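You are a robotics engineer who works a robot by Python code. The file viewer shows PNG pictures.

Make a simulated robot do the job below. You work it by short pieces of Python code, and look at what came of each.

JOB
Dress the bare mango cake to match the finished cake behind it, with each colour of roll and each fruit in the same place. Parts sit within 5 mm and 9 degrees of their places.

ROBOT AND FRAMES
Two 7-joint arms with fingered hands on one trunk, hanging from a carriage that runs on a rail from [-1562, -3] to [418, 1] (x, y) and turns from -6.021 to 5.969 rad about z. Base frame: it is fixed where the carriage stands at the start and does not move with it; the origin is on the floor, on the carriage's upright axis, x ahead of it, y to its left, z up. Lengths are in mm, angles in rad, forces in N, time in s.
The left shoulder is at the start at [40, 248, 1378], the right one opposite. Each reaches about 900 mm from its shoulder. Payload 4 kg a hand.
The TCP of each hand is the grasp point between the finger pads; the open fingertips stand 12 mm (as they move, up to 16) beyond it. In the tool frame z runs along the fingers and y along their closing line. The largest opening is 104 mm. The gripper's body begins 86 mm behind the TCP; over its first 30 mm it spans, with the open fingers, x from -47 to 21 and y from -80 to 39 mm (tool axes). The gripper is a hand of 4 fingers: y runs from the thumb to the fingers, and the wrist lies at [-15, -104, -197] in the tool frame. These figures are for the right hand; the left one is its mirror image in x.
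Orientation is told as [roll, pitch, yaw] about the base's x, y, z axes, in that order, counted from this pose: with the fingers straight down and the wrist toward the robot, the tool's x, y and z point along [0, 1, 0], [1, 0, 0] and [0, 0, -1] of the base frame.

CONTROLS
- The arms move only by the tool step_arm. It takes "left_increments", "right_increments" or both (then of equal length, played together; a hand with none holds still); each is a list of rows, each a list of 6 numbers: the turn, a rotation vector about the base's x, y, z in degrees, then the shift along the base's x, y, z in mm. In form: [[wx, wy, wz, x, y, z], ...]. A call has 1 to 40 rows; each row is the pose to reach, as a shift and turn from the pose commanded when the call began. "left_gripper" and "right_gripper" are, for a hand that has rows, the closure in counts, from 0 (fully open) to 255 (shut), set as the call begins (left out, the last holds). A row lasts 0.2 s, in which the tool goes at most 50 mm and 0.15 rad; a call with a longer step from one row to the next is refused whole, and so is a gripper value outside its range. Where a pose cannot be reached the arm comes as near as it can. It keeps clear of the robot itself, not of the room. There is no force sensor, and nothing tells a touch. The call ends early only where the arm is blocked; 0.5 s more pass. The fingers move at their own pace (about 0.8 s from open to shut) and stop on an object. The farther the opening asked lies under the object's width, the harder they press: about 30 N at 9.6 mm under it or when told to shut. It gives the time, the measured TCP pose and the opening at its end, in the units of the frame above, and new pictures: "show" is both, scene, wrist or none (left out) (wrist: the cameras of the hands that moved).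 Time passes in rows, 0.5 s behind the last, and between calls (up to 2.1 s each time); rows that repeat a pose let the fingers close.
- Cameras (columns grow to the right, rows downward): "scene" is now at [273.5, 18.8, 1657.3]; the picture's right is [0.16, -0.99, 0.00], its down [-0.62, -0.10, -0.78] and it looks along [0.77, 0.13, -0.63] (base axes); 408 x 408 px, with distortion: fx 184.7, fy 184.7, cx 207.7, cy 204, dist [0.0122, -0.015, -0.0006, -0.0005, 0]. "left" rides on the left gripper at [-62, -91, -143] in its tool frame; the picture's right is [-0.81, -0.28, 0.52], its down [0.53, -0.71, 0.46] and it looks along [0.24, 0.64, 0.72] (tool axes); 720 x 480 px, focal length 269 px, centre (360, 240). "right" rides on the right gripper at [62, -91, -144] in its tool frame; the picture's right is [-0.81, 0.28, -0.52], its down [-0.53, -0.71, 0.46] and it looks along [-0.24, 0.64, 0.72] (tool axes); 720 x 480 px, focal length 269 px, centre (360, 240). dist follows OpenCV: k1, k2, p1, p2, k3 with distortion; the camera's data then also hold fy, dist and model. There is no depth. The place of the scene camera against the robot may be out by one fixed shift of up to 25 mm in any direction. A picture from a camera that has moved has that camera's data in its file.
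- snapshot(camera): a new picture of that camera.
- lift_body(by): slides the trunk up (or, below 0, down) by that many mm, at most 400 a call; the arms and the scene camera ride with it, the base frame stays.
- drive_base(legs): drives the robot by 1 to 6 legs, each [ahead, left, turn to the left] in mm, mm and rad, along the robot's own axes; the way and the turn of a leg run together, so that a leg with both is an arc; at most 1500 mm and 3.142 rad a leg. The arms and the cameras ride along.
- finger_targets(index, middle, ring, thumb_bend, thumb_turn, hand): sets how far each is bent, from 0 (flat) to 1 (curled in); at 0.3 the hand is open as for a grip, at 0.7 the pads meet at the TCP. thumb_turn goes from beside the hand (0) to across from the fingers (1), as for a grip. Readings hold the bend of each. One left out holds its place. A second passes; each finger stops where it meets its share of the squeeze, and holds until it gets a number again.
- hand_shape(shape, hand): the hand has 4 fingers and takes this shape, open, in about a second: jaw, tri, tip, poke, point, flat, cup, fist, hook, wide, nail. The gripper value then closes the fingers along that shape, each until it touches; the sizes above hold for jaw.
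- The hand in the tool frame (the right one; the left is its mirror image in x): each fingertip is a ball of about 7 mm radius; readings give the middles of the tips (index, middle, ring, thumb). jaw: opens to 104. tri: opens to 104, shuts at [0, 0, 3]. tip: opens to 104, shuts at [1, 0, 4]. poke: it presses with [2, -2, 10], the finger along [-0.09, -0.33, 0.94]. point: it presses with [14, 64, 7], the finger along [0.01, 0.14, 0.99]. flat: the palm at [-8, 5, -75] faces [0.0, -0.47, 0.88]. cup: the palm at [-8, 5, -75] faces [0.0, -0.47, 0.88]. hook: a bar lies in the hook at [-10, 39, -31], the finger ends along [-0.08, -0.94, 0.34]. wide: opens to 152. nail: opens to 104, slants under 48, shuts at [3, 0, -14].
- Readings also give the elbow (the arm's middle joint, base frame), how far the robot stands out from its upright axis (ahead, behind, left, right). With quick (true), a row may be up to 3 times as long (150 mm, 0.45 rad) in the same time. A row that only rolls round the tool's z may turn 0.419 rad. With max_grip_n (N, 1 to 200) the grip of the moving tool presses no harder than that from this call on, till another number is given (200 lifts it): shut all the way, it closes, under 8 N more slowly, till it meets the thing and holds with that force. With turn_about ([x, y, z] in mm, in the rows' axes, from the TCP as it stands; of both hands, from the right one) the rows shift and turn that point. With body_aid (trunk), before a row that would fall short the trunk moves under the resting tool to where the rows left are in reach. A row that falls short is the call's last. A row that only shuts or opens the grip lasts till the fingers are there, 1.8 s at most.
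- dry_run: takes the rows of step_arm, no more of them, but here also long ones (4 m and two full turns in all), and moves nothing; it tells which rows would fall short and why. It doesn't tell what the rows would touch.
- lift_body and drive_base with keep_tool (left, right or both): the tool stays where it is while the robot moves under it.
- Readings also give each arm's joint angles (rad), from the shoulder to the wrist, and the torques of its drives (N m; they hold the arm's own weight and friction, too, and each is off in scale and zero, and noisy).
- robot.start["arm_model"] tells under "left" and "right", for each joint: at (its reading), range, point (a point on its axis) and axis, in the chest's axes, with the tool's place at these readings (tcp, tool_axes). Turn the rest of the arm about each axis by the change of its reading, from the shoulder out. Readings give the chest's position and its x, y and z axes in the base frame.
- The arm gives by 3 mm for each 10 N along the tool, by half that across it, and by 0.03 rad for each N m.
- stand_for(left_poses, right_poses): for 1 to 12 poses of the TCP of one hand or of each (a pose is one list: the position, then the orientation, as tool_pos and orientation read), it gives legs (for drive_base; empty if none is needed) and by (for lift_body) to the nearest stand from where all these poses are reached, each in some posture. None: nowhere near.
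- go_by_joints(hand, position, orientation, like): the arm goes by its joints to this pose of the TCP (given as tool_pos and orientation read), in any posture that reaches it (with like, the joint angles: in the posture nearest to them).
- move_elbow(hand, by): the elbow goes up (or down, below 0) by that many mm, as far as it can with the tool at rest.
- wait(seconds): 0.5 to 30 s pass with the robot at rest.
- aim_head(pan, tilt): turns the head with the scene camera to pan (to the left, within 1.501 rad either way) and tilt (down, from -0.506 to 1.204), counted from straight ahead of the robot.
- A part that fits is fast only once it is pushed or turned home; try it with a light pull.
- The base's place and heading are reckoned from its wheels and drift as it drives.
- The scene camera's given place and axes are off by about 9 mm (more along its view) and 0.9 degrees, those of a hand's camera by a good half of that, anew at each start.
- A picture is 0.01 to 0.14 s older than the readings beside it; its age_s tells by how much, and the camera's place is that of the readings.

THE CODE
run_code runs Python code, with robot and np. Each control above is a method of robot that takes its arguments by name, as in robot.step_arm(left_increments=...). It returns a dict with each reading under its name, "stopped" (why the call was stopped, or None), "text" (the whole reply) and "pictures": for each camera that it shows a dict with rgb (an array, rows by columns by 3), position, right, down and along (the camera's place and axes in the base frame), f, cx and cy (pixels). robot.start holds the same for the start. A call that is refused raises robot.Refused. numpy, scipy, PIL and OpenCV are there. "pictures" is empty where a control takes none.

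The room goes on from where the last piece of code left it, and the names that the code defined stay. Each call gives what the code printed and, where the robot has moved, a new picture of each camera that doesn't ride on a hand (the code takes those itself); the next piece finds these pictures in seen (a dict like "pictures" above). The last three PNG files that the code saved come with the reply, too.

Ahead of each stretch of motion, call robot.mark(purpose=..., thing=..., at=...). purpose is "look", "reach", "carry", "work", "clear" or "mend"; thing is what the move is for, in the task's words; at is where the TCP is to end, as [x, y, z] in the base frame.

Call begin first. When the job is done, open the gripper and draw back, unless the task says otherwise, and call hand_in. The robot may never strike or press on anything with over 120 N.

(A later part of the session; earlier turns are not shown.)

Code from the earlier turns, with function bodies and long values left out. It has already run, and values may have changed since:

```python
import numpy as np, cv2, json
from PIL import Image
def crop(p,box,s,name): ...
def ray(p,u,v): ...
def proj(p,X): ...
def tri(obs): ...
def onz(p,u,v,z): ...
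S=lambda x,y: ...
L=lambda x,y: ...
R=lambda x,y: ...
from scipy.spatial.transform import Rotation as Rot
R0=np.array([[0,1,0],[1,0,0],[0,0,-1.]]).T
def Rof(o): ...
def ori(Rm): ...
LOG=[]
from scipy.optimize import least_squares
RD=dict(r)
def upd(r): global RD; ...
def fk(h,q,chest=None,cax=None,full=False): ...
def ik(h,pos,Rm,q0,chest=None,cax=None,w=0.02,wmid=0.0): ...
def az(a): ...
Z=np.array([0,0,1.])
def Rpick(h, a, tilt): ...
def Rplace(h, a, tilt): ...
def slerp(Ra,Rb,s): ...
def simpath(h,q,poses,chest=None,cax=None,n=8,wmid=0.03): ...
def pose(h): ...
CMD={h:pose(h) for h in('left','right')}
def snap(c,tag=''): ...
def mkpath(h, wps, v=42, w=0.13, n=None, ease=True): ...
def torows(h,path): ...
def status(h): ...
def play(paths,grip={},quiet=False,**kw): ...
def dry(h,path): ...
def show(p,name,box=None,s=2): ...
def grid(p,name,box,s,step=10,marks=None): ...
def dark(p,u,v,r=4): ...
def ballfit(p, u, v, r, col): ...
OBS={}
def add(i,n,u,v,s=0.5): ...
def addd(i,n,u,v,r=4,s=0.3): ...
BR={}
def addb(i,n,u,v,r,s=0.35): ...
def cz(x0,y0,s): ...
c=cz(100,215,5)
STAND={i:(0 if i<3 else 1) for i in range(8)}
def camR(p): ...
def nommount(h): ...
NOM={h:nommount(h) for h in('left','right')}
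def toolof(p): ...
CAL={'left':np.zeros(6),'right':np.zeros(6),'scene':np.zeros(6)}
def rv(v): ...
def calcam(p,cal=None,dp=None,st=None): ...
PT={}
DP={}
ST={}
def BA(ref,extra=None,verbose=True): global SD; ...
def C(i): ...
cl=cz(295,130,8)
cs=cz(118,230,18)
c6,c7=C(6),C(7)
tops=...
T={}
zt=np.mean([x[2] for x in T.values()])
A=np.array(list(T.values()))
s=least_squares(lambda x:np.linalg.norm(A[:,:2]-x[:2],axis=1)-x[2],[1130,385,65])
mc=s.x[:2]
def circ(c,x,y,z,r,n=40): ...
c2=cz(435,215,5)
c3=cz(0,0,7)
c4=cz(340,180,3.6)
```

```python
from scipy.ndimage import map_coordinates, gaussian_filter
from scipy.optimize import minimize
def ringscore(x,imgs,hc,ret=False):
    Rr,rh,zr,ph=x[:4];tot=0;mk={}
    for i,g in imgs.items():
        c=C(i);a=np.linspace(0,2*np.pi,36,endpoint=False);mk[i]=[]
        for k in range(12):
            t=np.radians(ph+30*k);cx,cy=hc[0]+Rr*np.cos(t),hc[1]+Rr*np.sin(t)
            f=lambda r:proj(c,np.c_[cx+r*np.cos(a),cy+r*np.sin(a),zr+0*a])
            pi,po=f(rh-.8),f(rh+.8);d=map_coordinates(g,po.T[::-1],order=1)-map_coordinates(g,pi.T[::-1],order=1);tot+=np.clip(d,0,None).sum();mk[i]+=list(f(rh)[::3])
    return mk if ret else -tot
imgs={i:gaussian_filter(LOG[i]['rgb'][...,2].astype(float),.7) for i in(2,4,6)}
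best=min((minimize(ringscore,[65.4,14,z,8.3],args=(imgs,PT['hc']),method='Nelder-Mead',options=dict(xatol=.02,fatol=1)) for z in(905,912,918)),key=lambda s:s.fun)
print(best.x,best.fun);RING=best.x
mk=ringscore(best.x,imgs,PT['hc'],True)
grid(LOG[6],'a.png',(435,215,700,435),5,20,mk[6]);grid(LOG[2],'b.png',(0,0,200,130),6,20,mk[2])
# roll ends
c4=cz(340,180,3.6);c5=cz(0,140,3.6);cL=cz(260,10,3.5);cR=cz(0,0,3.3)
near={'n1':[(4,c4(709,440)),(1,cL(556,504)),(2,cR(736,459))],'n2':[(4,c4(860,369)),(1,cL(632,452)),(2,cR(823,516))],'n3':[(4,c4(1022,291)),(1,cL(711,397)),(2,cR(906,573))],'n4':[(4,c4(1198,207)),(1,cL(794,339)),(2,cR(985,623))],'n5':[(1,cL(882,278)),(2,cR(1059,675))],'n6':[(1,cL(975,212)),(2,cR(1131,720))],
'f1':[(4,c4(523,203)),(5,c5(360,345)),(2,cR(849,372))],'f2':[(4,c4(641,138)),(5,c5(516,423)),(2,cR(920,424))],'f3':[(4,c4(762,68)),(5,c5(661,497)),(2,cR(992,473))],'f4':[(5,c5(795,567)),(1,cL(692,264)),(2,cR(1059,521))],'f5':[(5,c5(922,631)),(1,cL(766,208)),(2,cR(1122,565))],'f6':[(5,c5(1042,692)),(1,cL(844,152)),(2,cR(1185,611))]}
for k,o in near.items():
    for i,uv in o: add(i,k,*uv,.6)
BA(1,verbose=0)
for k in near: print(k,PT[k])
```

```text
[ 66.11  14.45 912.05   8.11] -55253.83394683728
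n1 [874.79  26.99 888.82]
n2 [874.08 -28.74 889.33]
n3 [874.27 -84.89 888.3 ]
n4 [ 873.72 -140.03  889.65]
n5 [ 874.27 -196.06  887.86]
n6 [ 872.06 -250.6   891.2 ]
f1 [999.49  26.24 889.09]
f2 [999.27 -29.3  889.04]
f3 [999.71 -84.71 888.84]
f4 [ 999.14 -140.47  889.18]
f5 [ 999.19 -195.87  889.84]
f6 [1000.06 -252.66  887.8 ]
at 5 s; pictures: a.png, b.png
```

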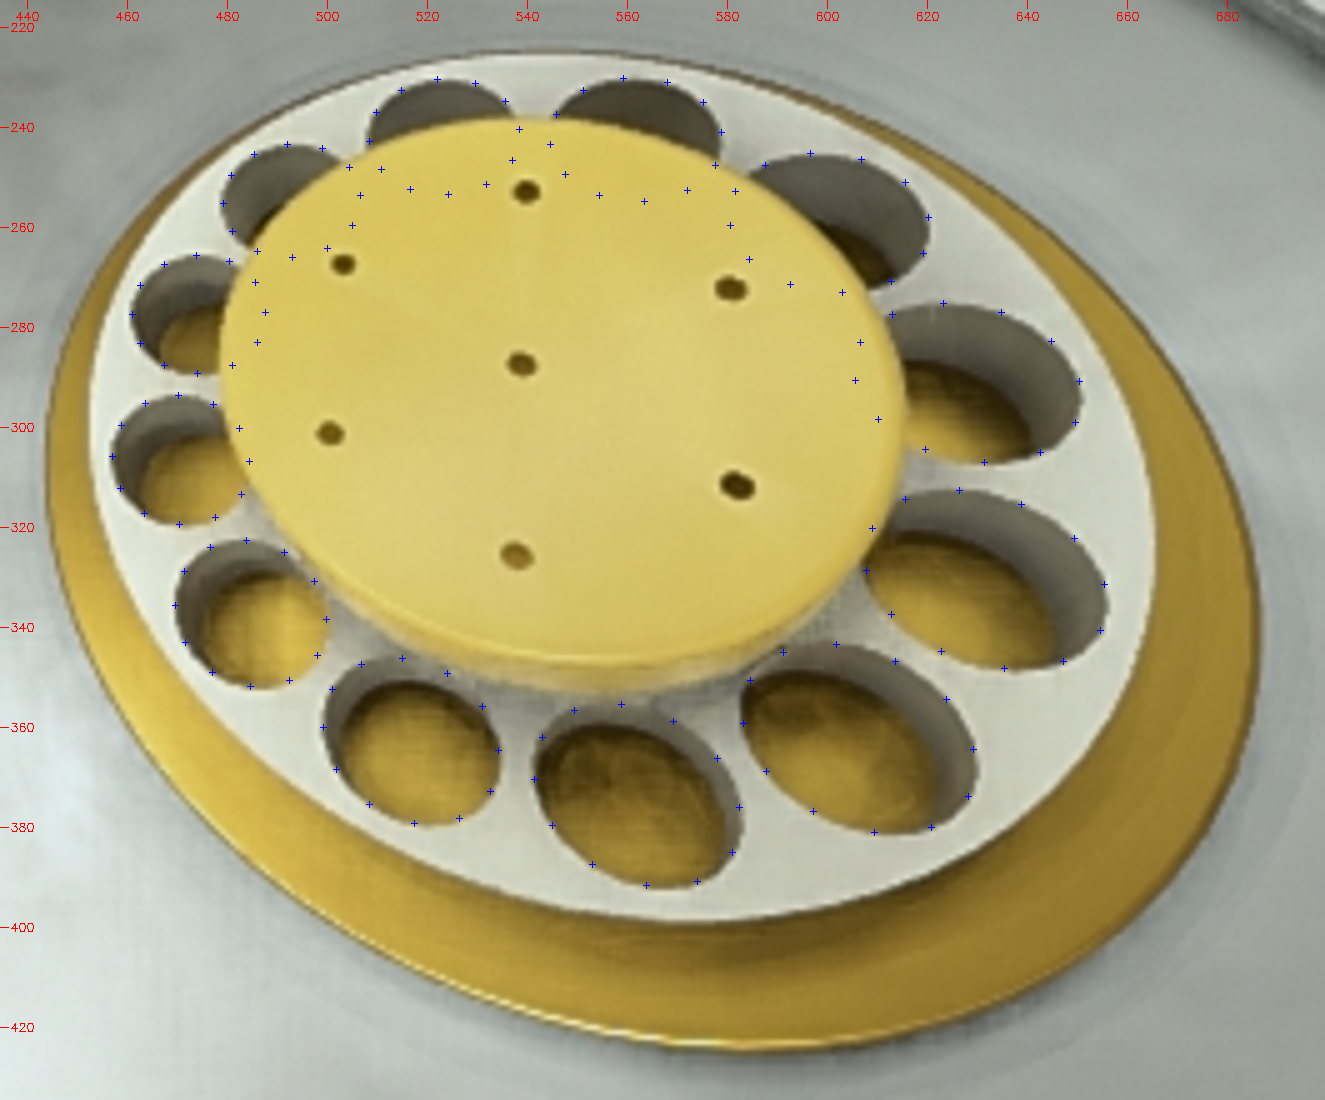

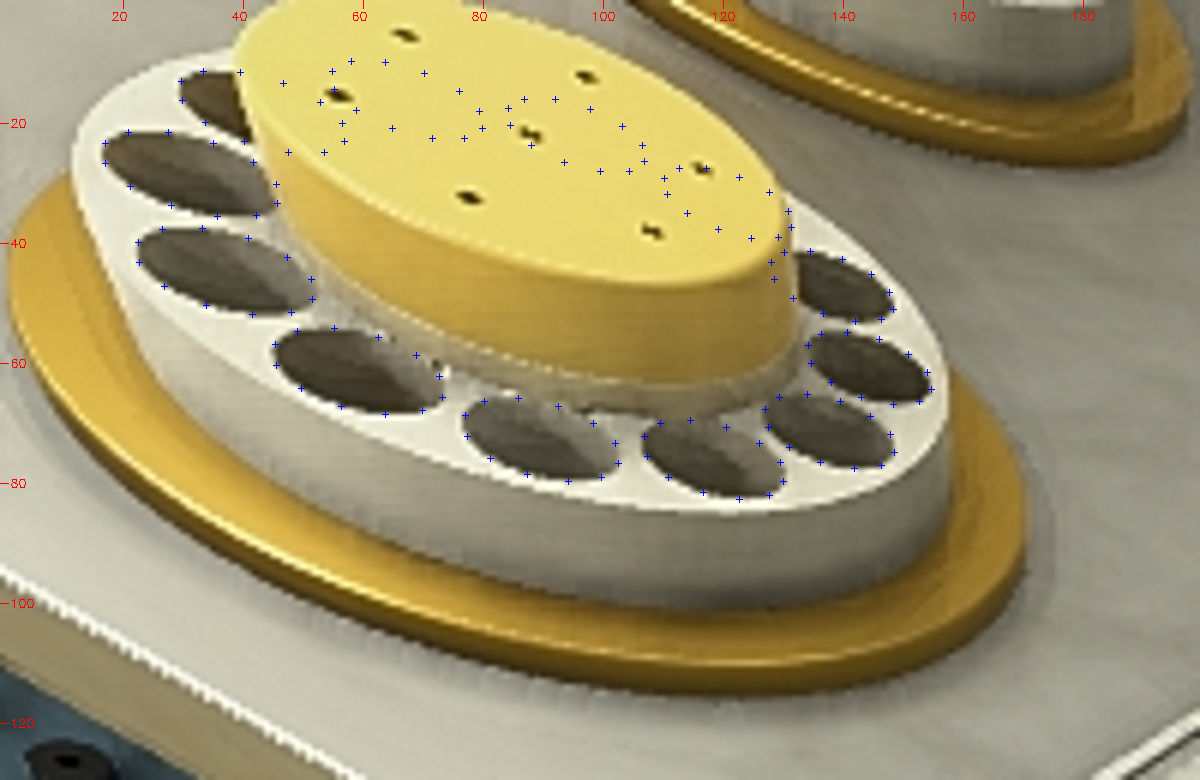

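```python
robot.mark(purpose='reach',thing='green fruit',at=[776,4,886])
r=upd(robot.hand_shape(shape='tip',hand='left'));print(r['text'])
p=snap('left','tip');STAND[p['id']]=1;show(p,'a.png')
p=snap('scene','tip');STAND[p['id']]=1;show(p,'b.png',(0,230,160,380),7)
```

```text
t: 5.7
left_tool_pos: [880.2, 359.9, 1087.3]
left_orientation: [-0.002, 0.0, -0.001]
left_width: 102.9
left_shape: tip
left_bend: [0.31, 0.92, 0.92, 0.3, 0.97]
left_fingertips: [[-0.8, 57.3, 3.2], [8.8, -2.8, -45.4], [24.9, -8.3, -51.2], [-0.1, -59.2, 2.6]]
left_joint angles: [0.065, 0.489, 0.164, 2.138, 0.497, -1.564, 0.131]
left_joint torques: [9.87, 7.08, 3.97, 6.14, -0.16, 0.5, 0.0]
left_elbow: [475.6, 402.8, 1096.4]
right_tool_pos: [955.1, -229.8, 1162.8]
right_orientation: [0.0, 0.0, 0.001]
right_width: 103.6
right_shape: jaw
right_bend: [0.3, 0.3, 0.3, 0.3, 0.97]
right_fingertips: [[6.0, 57.2, 2.8], [-11.6, 58.5, 3.9], [-27.8, 59.0, 0.2], [-0.9, -59.0, 2.4]]
right_joint angles: [0.56, 0.475, -0.311, 1.988, 0.426, -1.73, 0.456]
right_joint torques: [14.89, 3.08, 4.85, 5.23, -0.24, 0.61, -0.05]
right_elbow: [611.2, -385.8, 1142.7]
trunk travel left (down, up): [-500.0, 263.0]
robot x, y, heading: [395.1, -1.2, -0.001]
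stands out: [641.0, 94.0, 475.0, 464.0]
chest position: [389.0, 2.6, 1377.0]
chest axes: [[1.0, 0.0, 0.0], [0.0, 1.0, 0.0], [0.0, 0.0, 1.0]]
head pan, tilt: [0.164, 0.681]
at 6 s; pictures: scene, a.png, b.png
```

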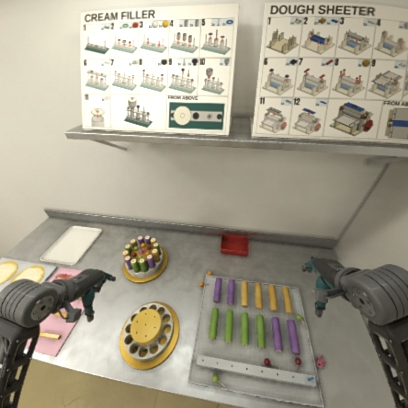

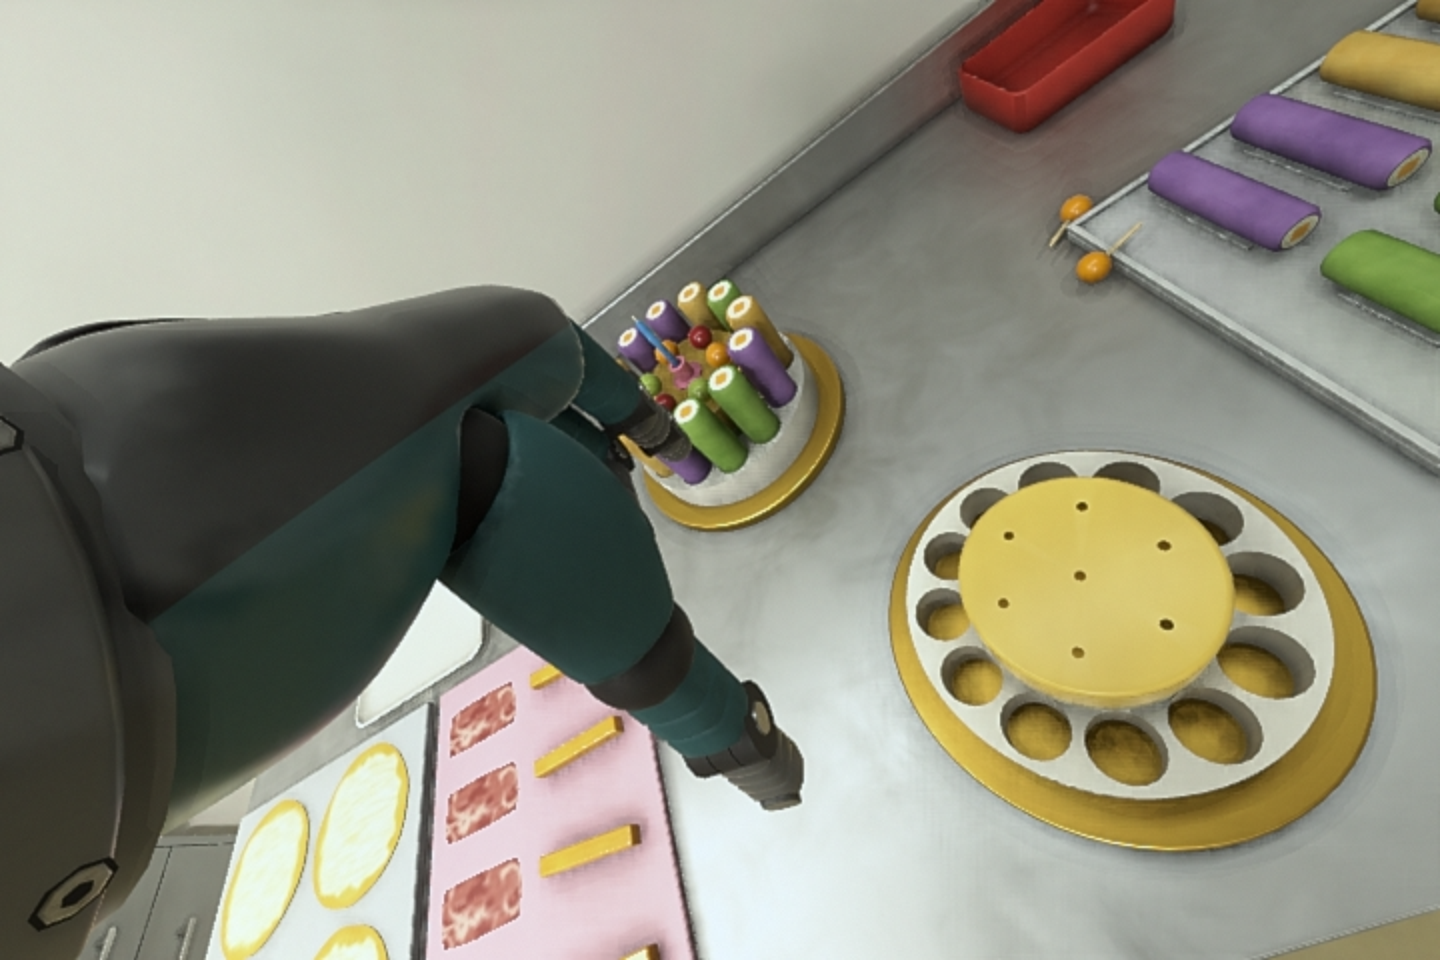

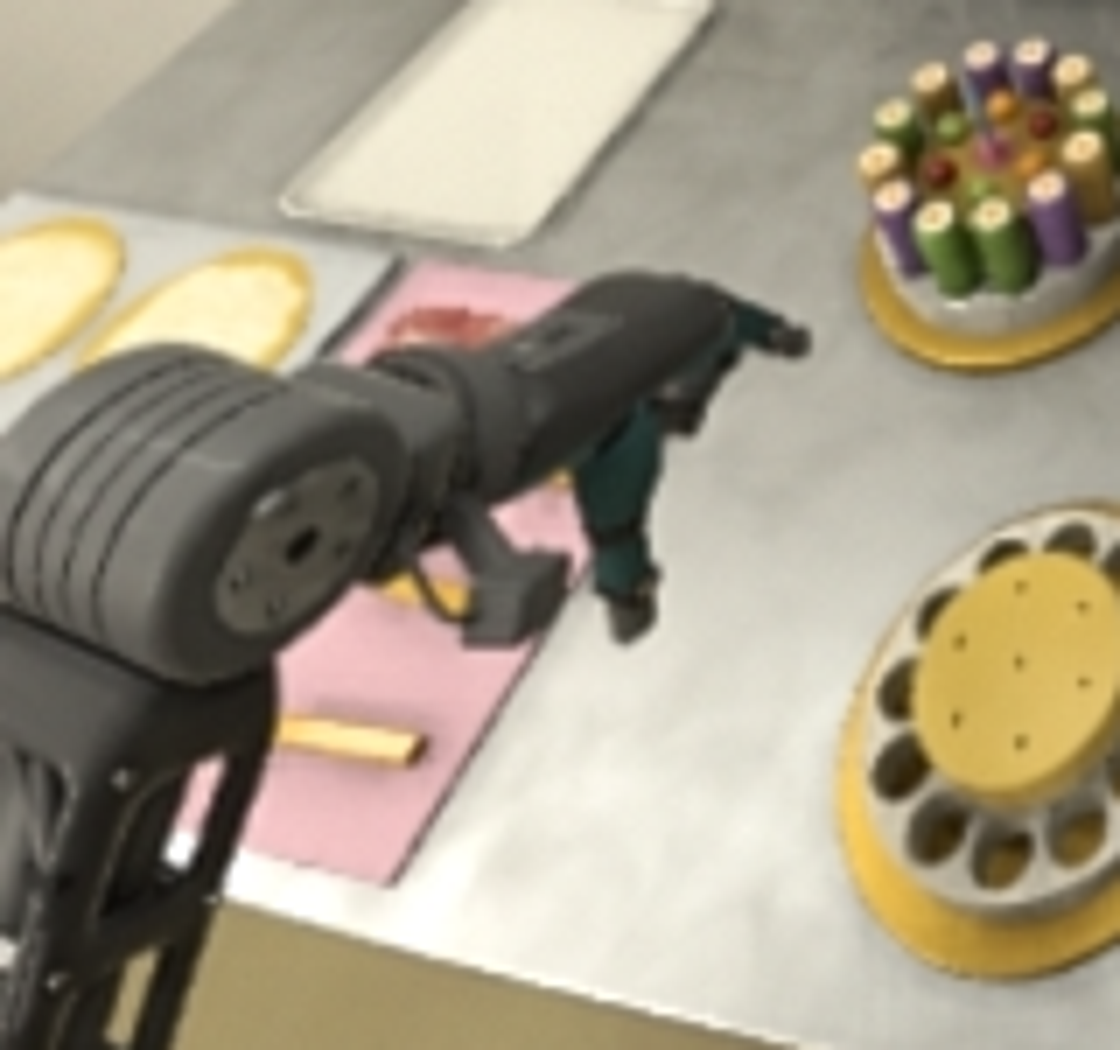

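```python
def mount(h): return NOM[h][0]+CAL[h][:3],NOM[h][1]@rv(CAL[h][3:])
def lookpose(h,cam,target,px,roll=0):
    cam=np.array(cam,float);d=np.array(target,float)-cam;d/=np.linalg.norm(d)
    r_=np.cross(d,Z);r_/=np.linalg.norm(r_);dn=np.cross(d,r_);W=Rot.from_rotvec(d*np.radians(roll)).as_matrix()@np.c_[r_,dn,d]
    e=np.array([(px[0]-360)/268.9,(px[1]-240)/268.9,1]);e/=np.linalg.norm(e);er=np.cross([0,1,0],e);er/=np.linalg.norm(er);ed=np.cross(e,er)
    Rc=W@np.c_[er,ed,e].T;t,Rm_=mount(h);Rt=Rc@Rm_.T
    return cam-Rt@t,Rt
def fakecam(h,pos,Rm):
    t,Rm_=mount(h);Rc=Rm@Rm_;return dict(position=np.array(pos)+Rm@t,right=Rc[:,0],down=Rc[:,1],along=Rc[:,2],f=268.9,cx=360.,cy=240.)
HC=PT['hc'].copy()
for roll in(0,-25,25):
    ps=lookpose('right',HC+az(238)*235+[0,0,115],HC+[0,0,10],(170,270),roll)
    (q,w,pts),=simpath('right',np.array(RD['right_joint angles']),[ps])
    print(roll,ps[0],'z',ps[1][:,2],'y',ps[1][:,1],q,round(w,1),'elb',pts[3].round(),'wr',pts[5].round())
o1=PT['o1']
poses=[(o1+[0,0,90],Rpick('left',-90,35)),(o1,Rpick('left',-90,35)),(o1+[0,0,120],Rpick('left',-90,35)),(HC+[0,0,60],Rplace('left',0,76)),(HC+[0,0,13],Rplace('left',0,76)),(HC+[0,0,13],Rplace('left',-30,76))]
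for (q,wst,pts),ps in zip(simpath('left',np.array(RD['left_joint angles']),poses),poses): print(ps[0],q,round(wst,1),'elb',pts[3].round(),'wr',pts[5].round())
```

```text
0 [896.45 106.21 983.82] z [ 0.37  0.59 -0.72] y [0.81 0.18 0.56] [ 0.17  0.23 -0.83  1.7  -0.29 -0.38  1.02] 0.0 elb [ 504. -297. 1064.] wr [ 746.  -39. 1062.]
-25 [ 905.98  122.21 1025.48] z [ 0.51  0.51 -0.69] y [0.54 0.43 0.72] [ 0.27  0.26 -0.9   1.72 -0.26 -0.28  0.69] 0.0 elb [ 534. -307. 1074.] wr [ 759.  -36. 1085.]
25 [871.42 101.88 945.9 ] z [ 0.24  0.68 -0.69] y [ 0.96 -0.07  0.26] [ 0.1   0.21 -0.82  1.7  -0.27 -0.51  1.36] 0.0 elb [ 482. -291. 1059.] wr [ 725.  -36. 1044.]
[1068.21   99.38  967.53] [ 0.6   0.31 -0.54  1.2   0.84 -0.8   0.45] 0.0 elb [ 628.  333. 1133.] wr [ 964.  225. 1120.]
[1068.21   99.38  877.53] [ 0.68  0.3  -0.79  0.88  1.13 -0.52  0.27] 0.0 elb [ 645.  324. 1144.] wr [ 964.  225. 1030.]
[1068.21   99.38  997.53] [ 0.75  0.48 -0.85  1.27  0.97 -0.72  0.66] 0.0 elb [ 648.  380. 1173.] wr [ 964.  225. 1150.]
[ 865.75  251.68 1009.98] [-0.41  0.91 -0.22  2.04 -0.6   0.15 -0.16] 0.0 elb [ 375.  504. 1178.] wr [ 678.  356. 1072.]
[865.75 251.68 962.98] [-0.37  0.81 -0.27  1.9  -0.52  0.24 -0.34] 0.0 elb [ 373.  481. 1153.] wr [ 678.  356. 1025.]
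[865.75 251.68 962.98] [ 0.02  1.03 -0.58  1.61 -0.48  0.82 -0.29] 0.0 elb [ 458.  520. 1195.] wr [ 755.  436. 1025.]
at 6 s; pictures: none, as the robot has not moved
```

```python
def cnt(w): return int(round(np.clip(255*(1-w/103.5),0,255)))
ps=lookpose('right',o1+az(222)*265+[0,0,175],o1,(170,250),-25);print(ps)
pr=mkpath('right',[ps]);print(dry('right',pr))
Ro1=Rpick('left',-90,35)
pl=mkpath('left',[([990,230,1090],slerp(R0,Ro1,.6)),(o1-Ro1[:,2]*70+[0,0,25],Ro1)]);print(dry('left',pl))
robot.mark(purpose='reach',thing='orange fruit',at=o1.round().tolist())
upd(robot.hand_shape(shape='tip',hand='right'))
play({'left':pl,'right':pr},grip={'left':cnt(36),'right':cnt(36)})
print(RD['left_fingertips'],RD['right_fingertips'])
CUR=1
def snaps(tag,cams=('left','right')):
    out=[]
    for c in cams:
        p=snap(c,tag);STAND[p['id']]=CUR;out.append(p)
    print('ids',[p['id'] for p in out]);return out
a,b=snaps('pre o1');show(a,'a.png');show(b,'b.png')
```

```text
(array([1040.88,  -68.59,  983.78]), array([[-0.42,  0.74,  0.52],
       [ 0.91,  0.35,  0.22],
       [-0.02,  0.57, -0.82]]))
every row is in reach
right fingertips at the last pose, as now bent (base frame): [[1083.0, -41.0, 1015.0], [1091.0, -56.0, 1015.0], [1096.0, -72.0, 1019.0], [998.0, -88.0, 949.0]]
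every row is in reach
left fingertips at the last pose, as now bent (base frame): [[1127.0, 137.0, 959.0], [1066.0, 172.0, 993.0], [1061.0, 189.0, 989.0], [1010.0, 138.0, 959.0]]
left pos [1067.2  139.3  961.8] err [-1.01 -0.23  1.93] angerr [ 0.39  0.11 -0.11] w 35.5 q [0.522, 0.216, -0.269, 1.183, 0.778, -0.913, 0.223] elb [615.9, 310.8, 1117.8]
right pos [1038.7  -68.4  985.6] err [-2.18  0.19  1.82] angerr [-0.29 -0.1   0.  ] w 35.9 q [0.33, 0.314, -0.579, 1.531, 0.171, -0.41, 0.255] elb [554.9, -331.2, 1089.9]
[[0.5, 23.5, 4.3], [8.7, -4.4, -47.2], [25.1, -7.4, -54.8], [0.1, -25.6, 2.9]] [[-0.1, 25.6, 4.2], [-9.4, -3.9, -46.7], [-25.6, -7.4, -54.4], [0.3, -25.5, 2.5]]
ids [10, 11]
at 9 s; pictures: scene, a.png, b.png
```

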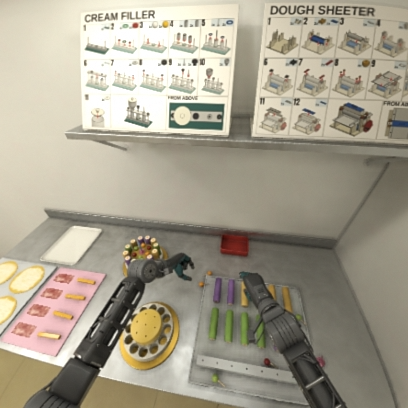

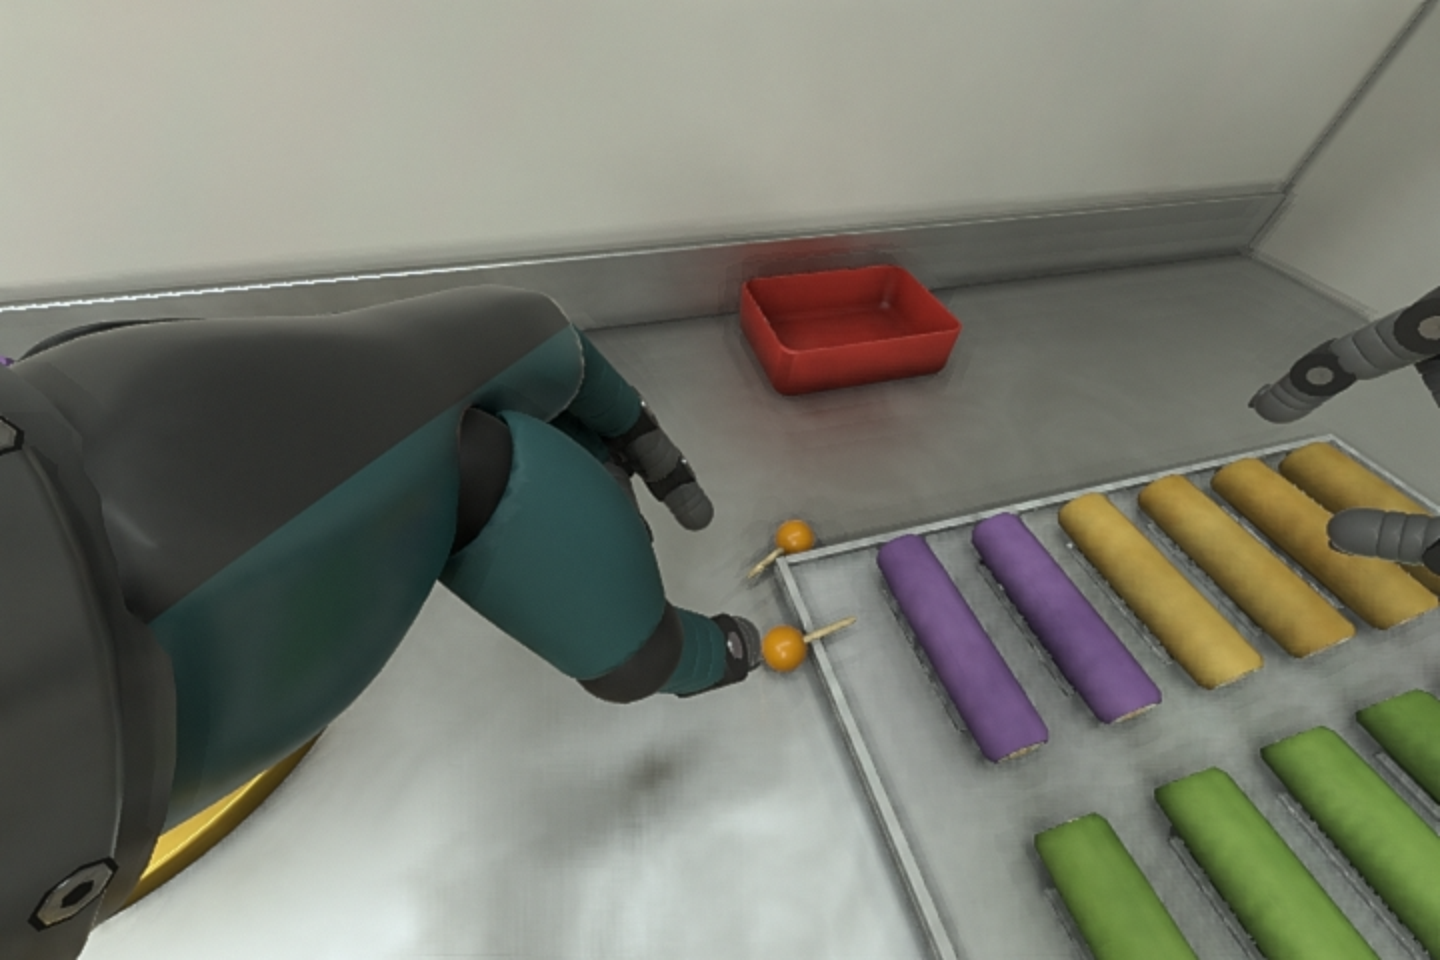

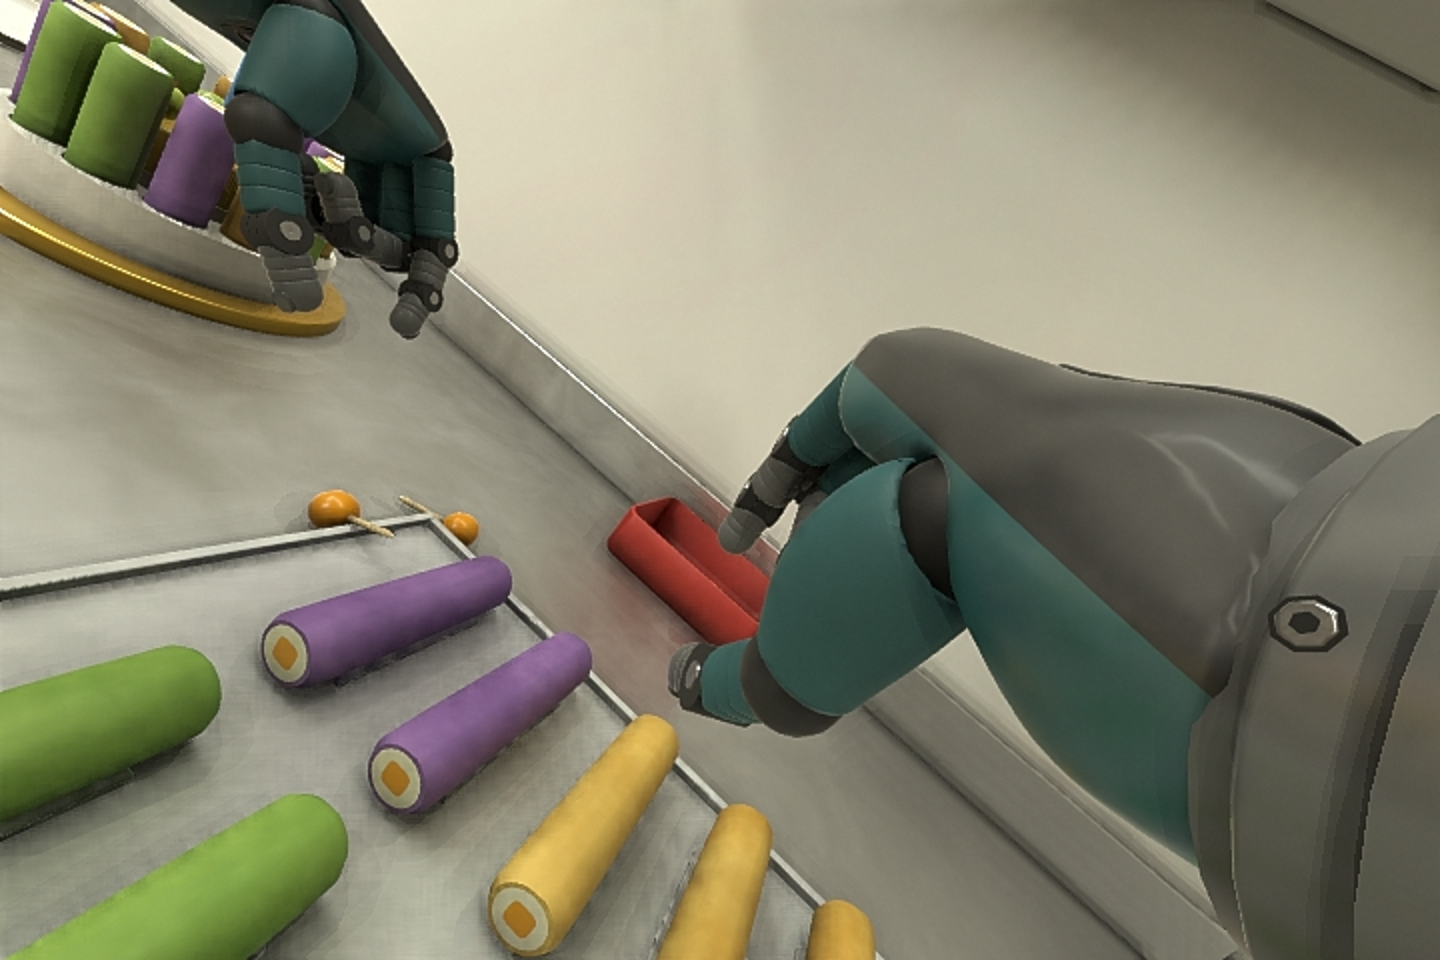

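```python
def tips(h,rd=None):
    rd=RD if rd is None else rd
    return np.array(rd[h+'_tool_pos'])+np.array(rd[h+'_fingertips'])@Rof(rd[h+'_orientation']).T
def mk(i,names): return [proj(C(i),PT[n]) for n in names]
nm=['o1','o2','o1t','o2t','tfl','f1','f2','f3','f4','tfr']
red=(255,0,0)
grid(LOG[10],'a.png',(320,220,450,360),8,10,mk(10,nm)+[(*x,red) for x in proj(C(10),tips('left'))])
grid(LOG[11],'b.png',(100,60,270,290),5,10,mk(11,nm)+[(*x,red) for x in proj(C(11),tips('left'))])
grid(LOG[11],'c.png',(110,250,400,480),4.5,10,mk(11,nm)+[(*x,red) for x in proj(C(11),tips('right'))])
```

```text
at 9 s; pictures: a.png, b.png, c.png
```

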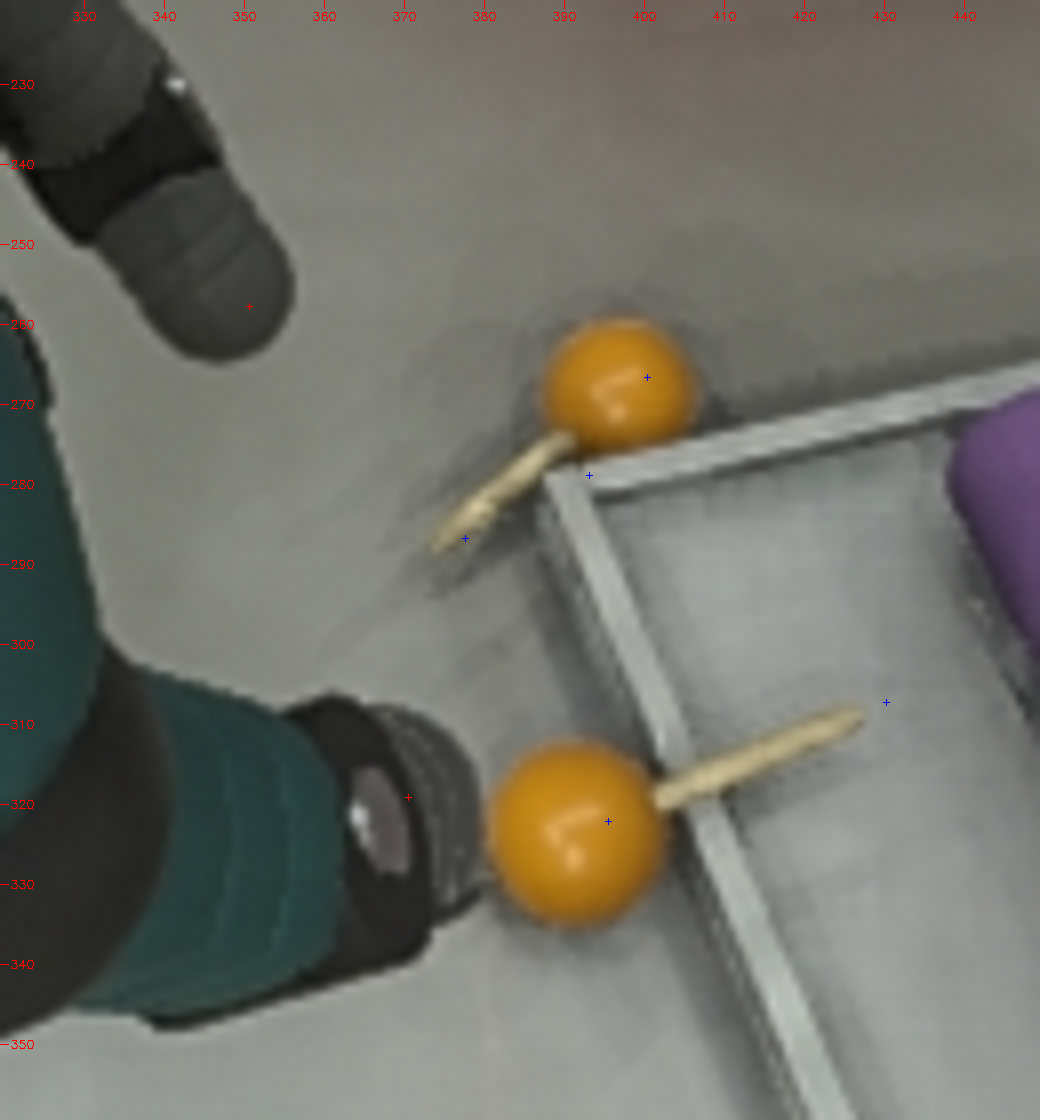

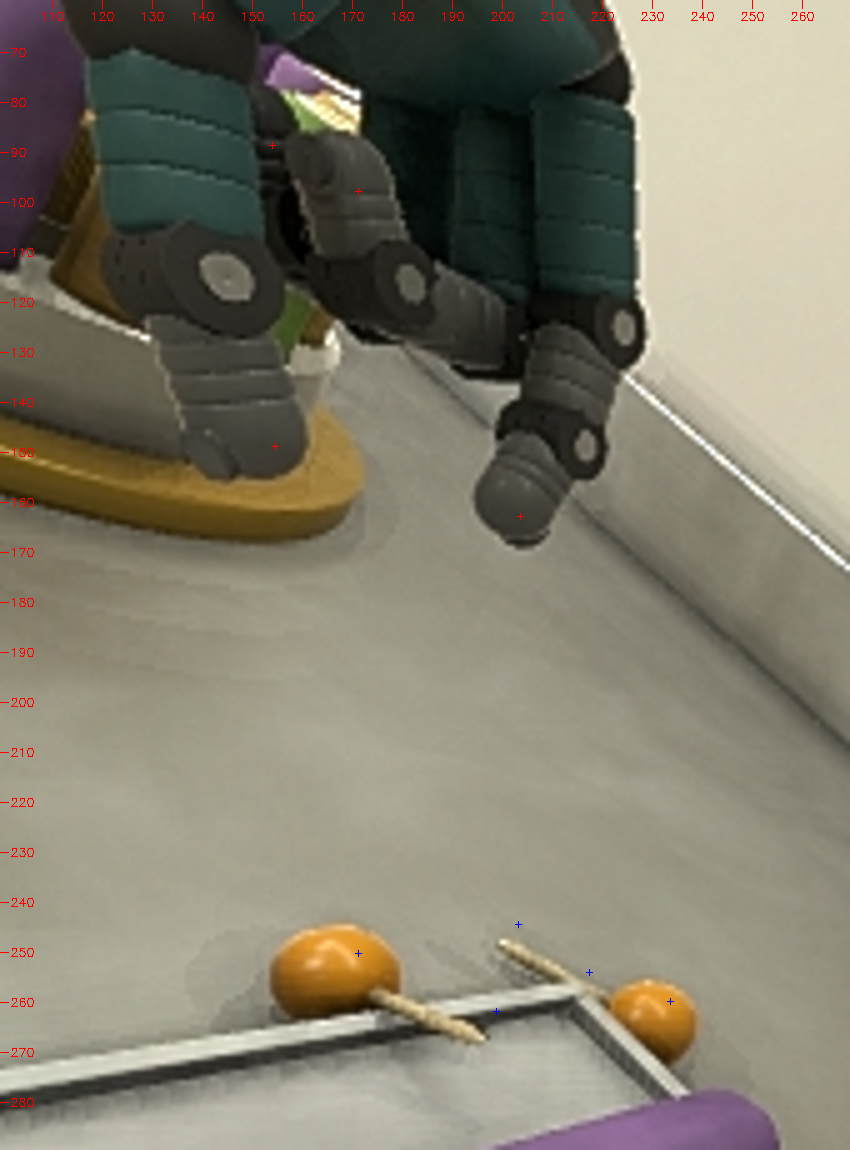

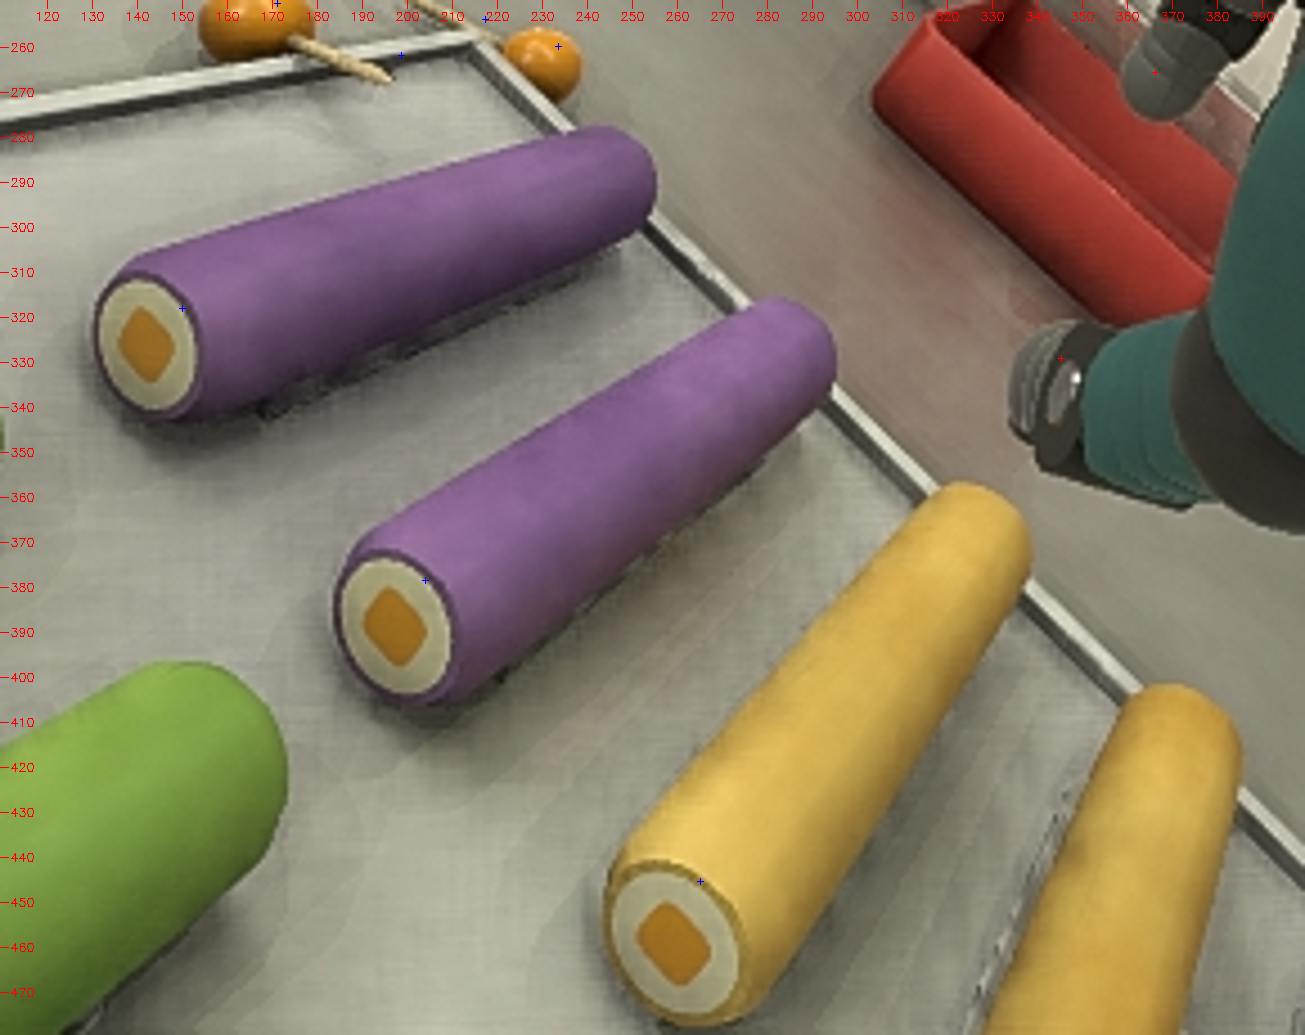

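```python
c=cz(320,220,8)
addb(10,'o1',*c(577,835),11.5);addb(10,'o2',*c(620,390),9.3,.5);add(10,'o1t',*c(866,712));add(10,'o2t',*c(434,549));add(10,'tfl',*c(568,484),.7);add(10,'tfr',666,219.5,1);
c=cz(100,60,5)
addb(11,'o1',*c(336,972),11,.5);addb(11,'o2',*c(654,1020),8.5,.6);add(11,'o1t',*c(486,1040));add(11,'o2t',*c(499,941));add(11,'tfl',*c(575,991),.7)
c=cz(110,250,4.5)
add(11,'f1',*c(146,345));add(11,'f2',*c(395,626));add(11,'f3',*c(674,942))
BA(1)
for n in nm+['hc','g1','g1t','k1']: print(n,PT[n],SD[n])
print(proj(C(10),tips('left'))[[0,3]],proj(C(11),tips('left'))[[0,3]],proj(C(11),tips('right'))[[0,3]])
for (i,n),a in BR.items():
    if i>=10: print(i,n,round(2*np.sin(a)*np.linalg.norm(PT[n]-C(i)['position']),1),end='; ')
```

```text
cost 70.55618056636156 dof 199
left [ 0.4   0.08  9.06 -0.82  0.16 -0.19] sd [1.98 1.49 1.31 0.12 0.12 0.13]
right [-4.08  3.11  1.99  0.05 -0.38  0.21] sd [1.73 1.54 1.43 0.13 0.13 0.14]
scene [ 10.25 -13.18  -6.56  -0.19   0.46   0.58] sd [4.77 5.32 2.39 0.35 0.3  0.26]
stands {0: array([-0.81, -0.2 , -0.  , -0.01])}
6 left 12 rms 0.44 [ 0.02  0.12 -0.16  0.01  0.   -0.01] []
7 scene 22 rms 0.32 [ 0.01 -0.02 -0.01  0.    0.   -0.01] []
10 left 6 rms 0.38 [ 0.05 -0.09 -0.05 -0.   -0.    0.01] []
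11 right 8 rms 0.66 [ 0.33  0.14  0.22  0.   -0.01  0.  ] []
o1 [1070.12   97.49  870.48] [1.42 1.67 1.57]
o2 [1127.46   69.94  870.52] [1.55 1.69 1.67]
o1t [1070.19   64.4   883.92] [1.46 1.7  1.6 ]
o2t [1110.57  101.67  870.32] [1.5  1.67 1.63]
tfl [1114.63   82.54  871.81] [1.59 1.72 1.66]
f1 [1001.03   24.37  881.99] [1.56 1.78 1.88]
f2 [1001.04  -31.45  881.95] [1.65 1.68 1.96]
f3 [1001.5   -87.3   881.27] [1.67 1.65 1.97]
f4 [1001.02 -143.06  882.25] [1.83 1.82 2.27]
tfr [1112.69 -312.52  871.86] [1.89 2.35 1.68]
hc [866.97 249.96 943.35] [1.45 1.84 1.54]
g1 [776.78   2.33 878.77] [1.55 1.76 1.75]
g1t [762.04 -29.97 878.74] [1.6  1.82 2.2 ]
k1 [810.62  46.38 896.37] [1.51 1.75 1.59]
[[344.44 256.93]
 [363.63 320.03]] [[200.01 158.9 ]
 [148.79 143.52]] [[366.4  263.82]
 [344.69 329.43]]
10 o1 19.4; 10 o2 18.8; 11 o1 18.5; 11 o2 17.9;
at 9 s; pictures: none, as the robot has not moved
```

```python
import inspect
TIPOBS=[(10,'left',0,346.9,255.0,1.4),(11,'right',0,368.3,266.9,1.4),(11,'left',0,203.2,159.,2),(11,'left',3,151,145.2,2.5)]
def extra(P,x):
    co={'left':0,'right':6};r=[]
    for i,h,k,u,v,s in TIPOBS:
        p=LOG[i];q=calcam(p,x[co[p['cam']]:co[p['cam']]+6])
        if h==p['cam']: t,Rm=p['tool'];X=t+Rm@np.array(p['rd'][h+'_fingertips'][k])
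        else: X=tips(h,p['rd'])[k]
        r+=list((proj(q,X)-[u,v])/s)
    return np.array(r)
BA(1,extra)
for n in nm+['hc','g1','g1t','k1']: print(n,PT[n],SD[n])
print(proj(C(10),tips('left'))[[0,3]],proj(C(11),tips('left'))[[0,3]],proj(C(11),tips('right'))[[0,3]])
```

```text
cost 74.18777944214813 dof 207
left [ 2.3   0.03  9.13 -0.86  0.17 -0.23] sd [1.03 1.   0.96 0.11 0.11 0.11]
right [-2.02  3.74  1.94  0.02 -0.44  0.14] sd [0.82 0.85 1.04 0.13 0.11 0.12]
scene [ 10.73 -11.47  -6.82  -0.23   0.42   0.55] sd [4.62 5.14 2.21 0.35 0.29 0.25]
stands {0: array([-0.66, -0.49,  0.01, -0.01])}
6 left 12 rms 0.44 [-0.13  0.02 -0.23  0.01  0.01 -0.02] []
7 scene 22 rms 0.32 [ 0.01 -0.02 -0.01  0.    0.   -0.  ] []
10 left 6 rms 0.41 [ 0.19  0.04  0.07 -0.01 -0.    0.01] []
11 right 8 rms 0.66 [ 0.44  0.12  0.22  0.   -0.01 -0.  ] []
o1 [1069.61   99.43  870.5 ] [0.98 0.78 1.06]
o2 [1126.83   71.95  870.51] [1.14 0.84 1.2 ]
o1t [1069.73   66.42  883.89] [1.02 0.82 1.11]
o2t [1109.92  103.6   870.35] [1.09 0.83 1.15]
tfl [1114.05   84.53  871.75] [1.19 0.89 1.18]
f1 [1000.66   26.39  881.97] [1.17 0.96 1.48]
f2 [1000.76  -29.44  881.92] [1.25 0.83 1.6 ]
f3 [1001.27  -85.35  881.29] [1.25 0.82 1.6 ]
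f4 [1000.89 -140.98  882.24] [1.44 1.02 1.97]
tfr [1112.68 -310.13  871.78] [1.53 1.61 1.21]
hc [866.64 251.72 943.24] [1.01 0.95 1.06]
g1 [776.63   4.11 878.88] [1.01 0.92 1.34]
g1t [761.92 -28.18 878.88] [1.05 1.04 1.89]
k1 [810.41  48.16 896.48] [0.98 0.89 1.13]
[[346.69 255.49]
 [366.37 318.52]] [[201.88 160.21]
 [151.07 145.12]] [[368.63 265.9 ]
 [347.27 331.93]]
at 9 s; pictures: none, as the robot has not moved
```

```python
GP=np.array([0,-.3,3.7])
def est(h):
    # best estimate of the tool pose at rest: from the last picture of this hand if it is fresh
    for p in LOG[::-1]:
        if p['cam']==h and p['rd']['t']==RD['t']: return C(p)['tool']
    return pose(h)
def aim(h,pos,Rm,k=1.0,ka=1.0):
    t,Ra=est(h);e=t-CMD[h][0];ea=Rot.from_matrix(Ra@CMD[h][1].T).as_rotvec()
    return np.array(pos)-k*e,Rot.from_rotvec(-ka*ea).as_matrix()@Rm
print(est('left')[0]-CMD['left'][0])
tg=PT['o1']+[0,0,1.5]-Ro1@GP
play({'left':mkpath('left',[aim('left',tg+[0,3,9],Ro1)],v=25)},grip={'left':cnt(33)})
a,b=snaps('near o1');print(RD['left_fingertips'])
for p in(a,b):
    print(proj(C(p),PT['o1']))
addb(a['id'],'o1',*proj(C(a),PT['o1']),15);addb(b['id'],'o1',*proj(C(b),PT['o1']),11,.7);print(OBS[(a['id'],'o1')],OBS[(b['id'],'o1')])
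t,Rm=est('left');print('ball in tool',Rm.T@(PT['o1']-t),'grasp pt - ball',t+Rm@GP-PT['o1'])
grid(a,'a.png',(290,200,450,370),6,10,mk(a['id'],nm)+[(*x,red) for x in proj(C(a),tips('left'))])
grid(b,'b.png',(60,130,270,290),5,10,mk(b['id'],nm)+[(*x,red) for x in proj(C(b),tips('left'))])
```

```text
[-0.77 -0.39  1.42]
left pos [1071.8  104.3  883.6] err [ 1.12 -0.65  0.99] angerr [ 0.15  0.1  -0.11] w 34.8 q [0.578, 0.15, -0.38, 0.888, 0.892, -0.679, 0.096] elb [629.4, 287.1, 1125.7]
ids [12, 13]
[[-1.2, 23.7, 4.1], [8.7, -4.4, -47.2], [25.1, -7.4, -54.8], [0.7, -24.6, 2.8]]
[358.83 292.75]
[167.15 254.74]
(359.664877903649, 291.84470324067223, 0.35) (166.5046568760283, 254.98591017183284, 0.7)
ball in tool [ 4.27 -1.96 13.17] grasp pt - ball [ 1.65  1.97 10.2 ]
at 11 s; pictures: scene, a.png, b.png
```

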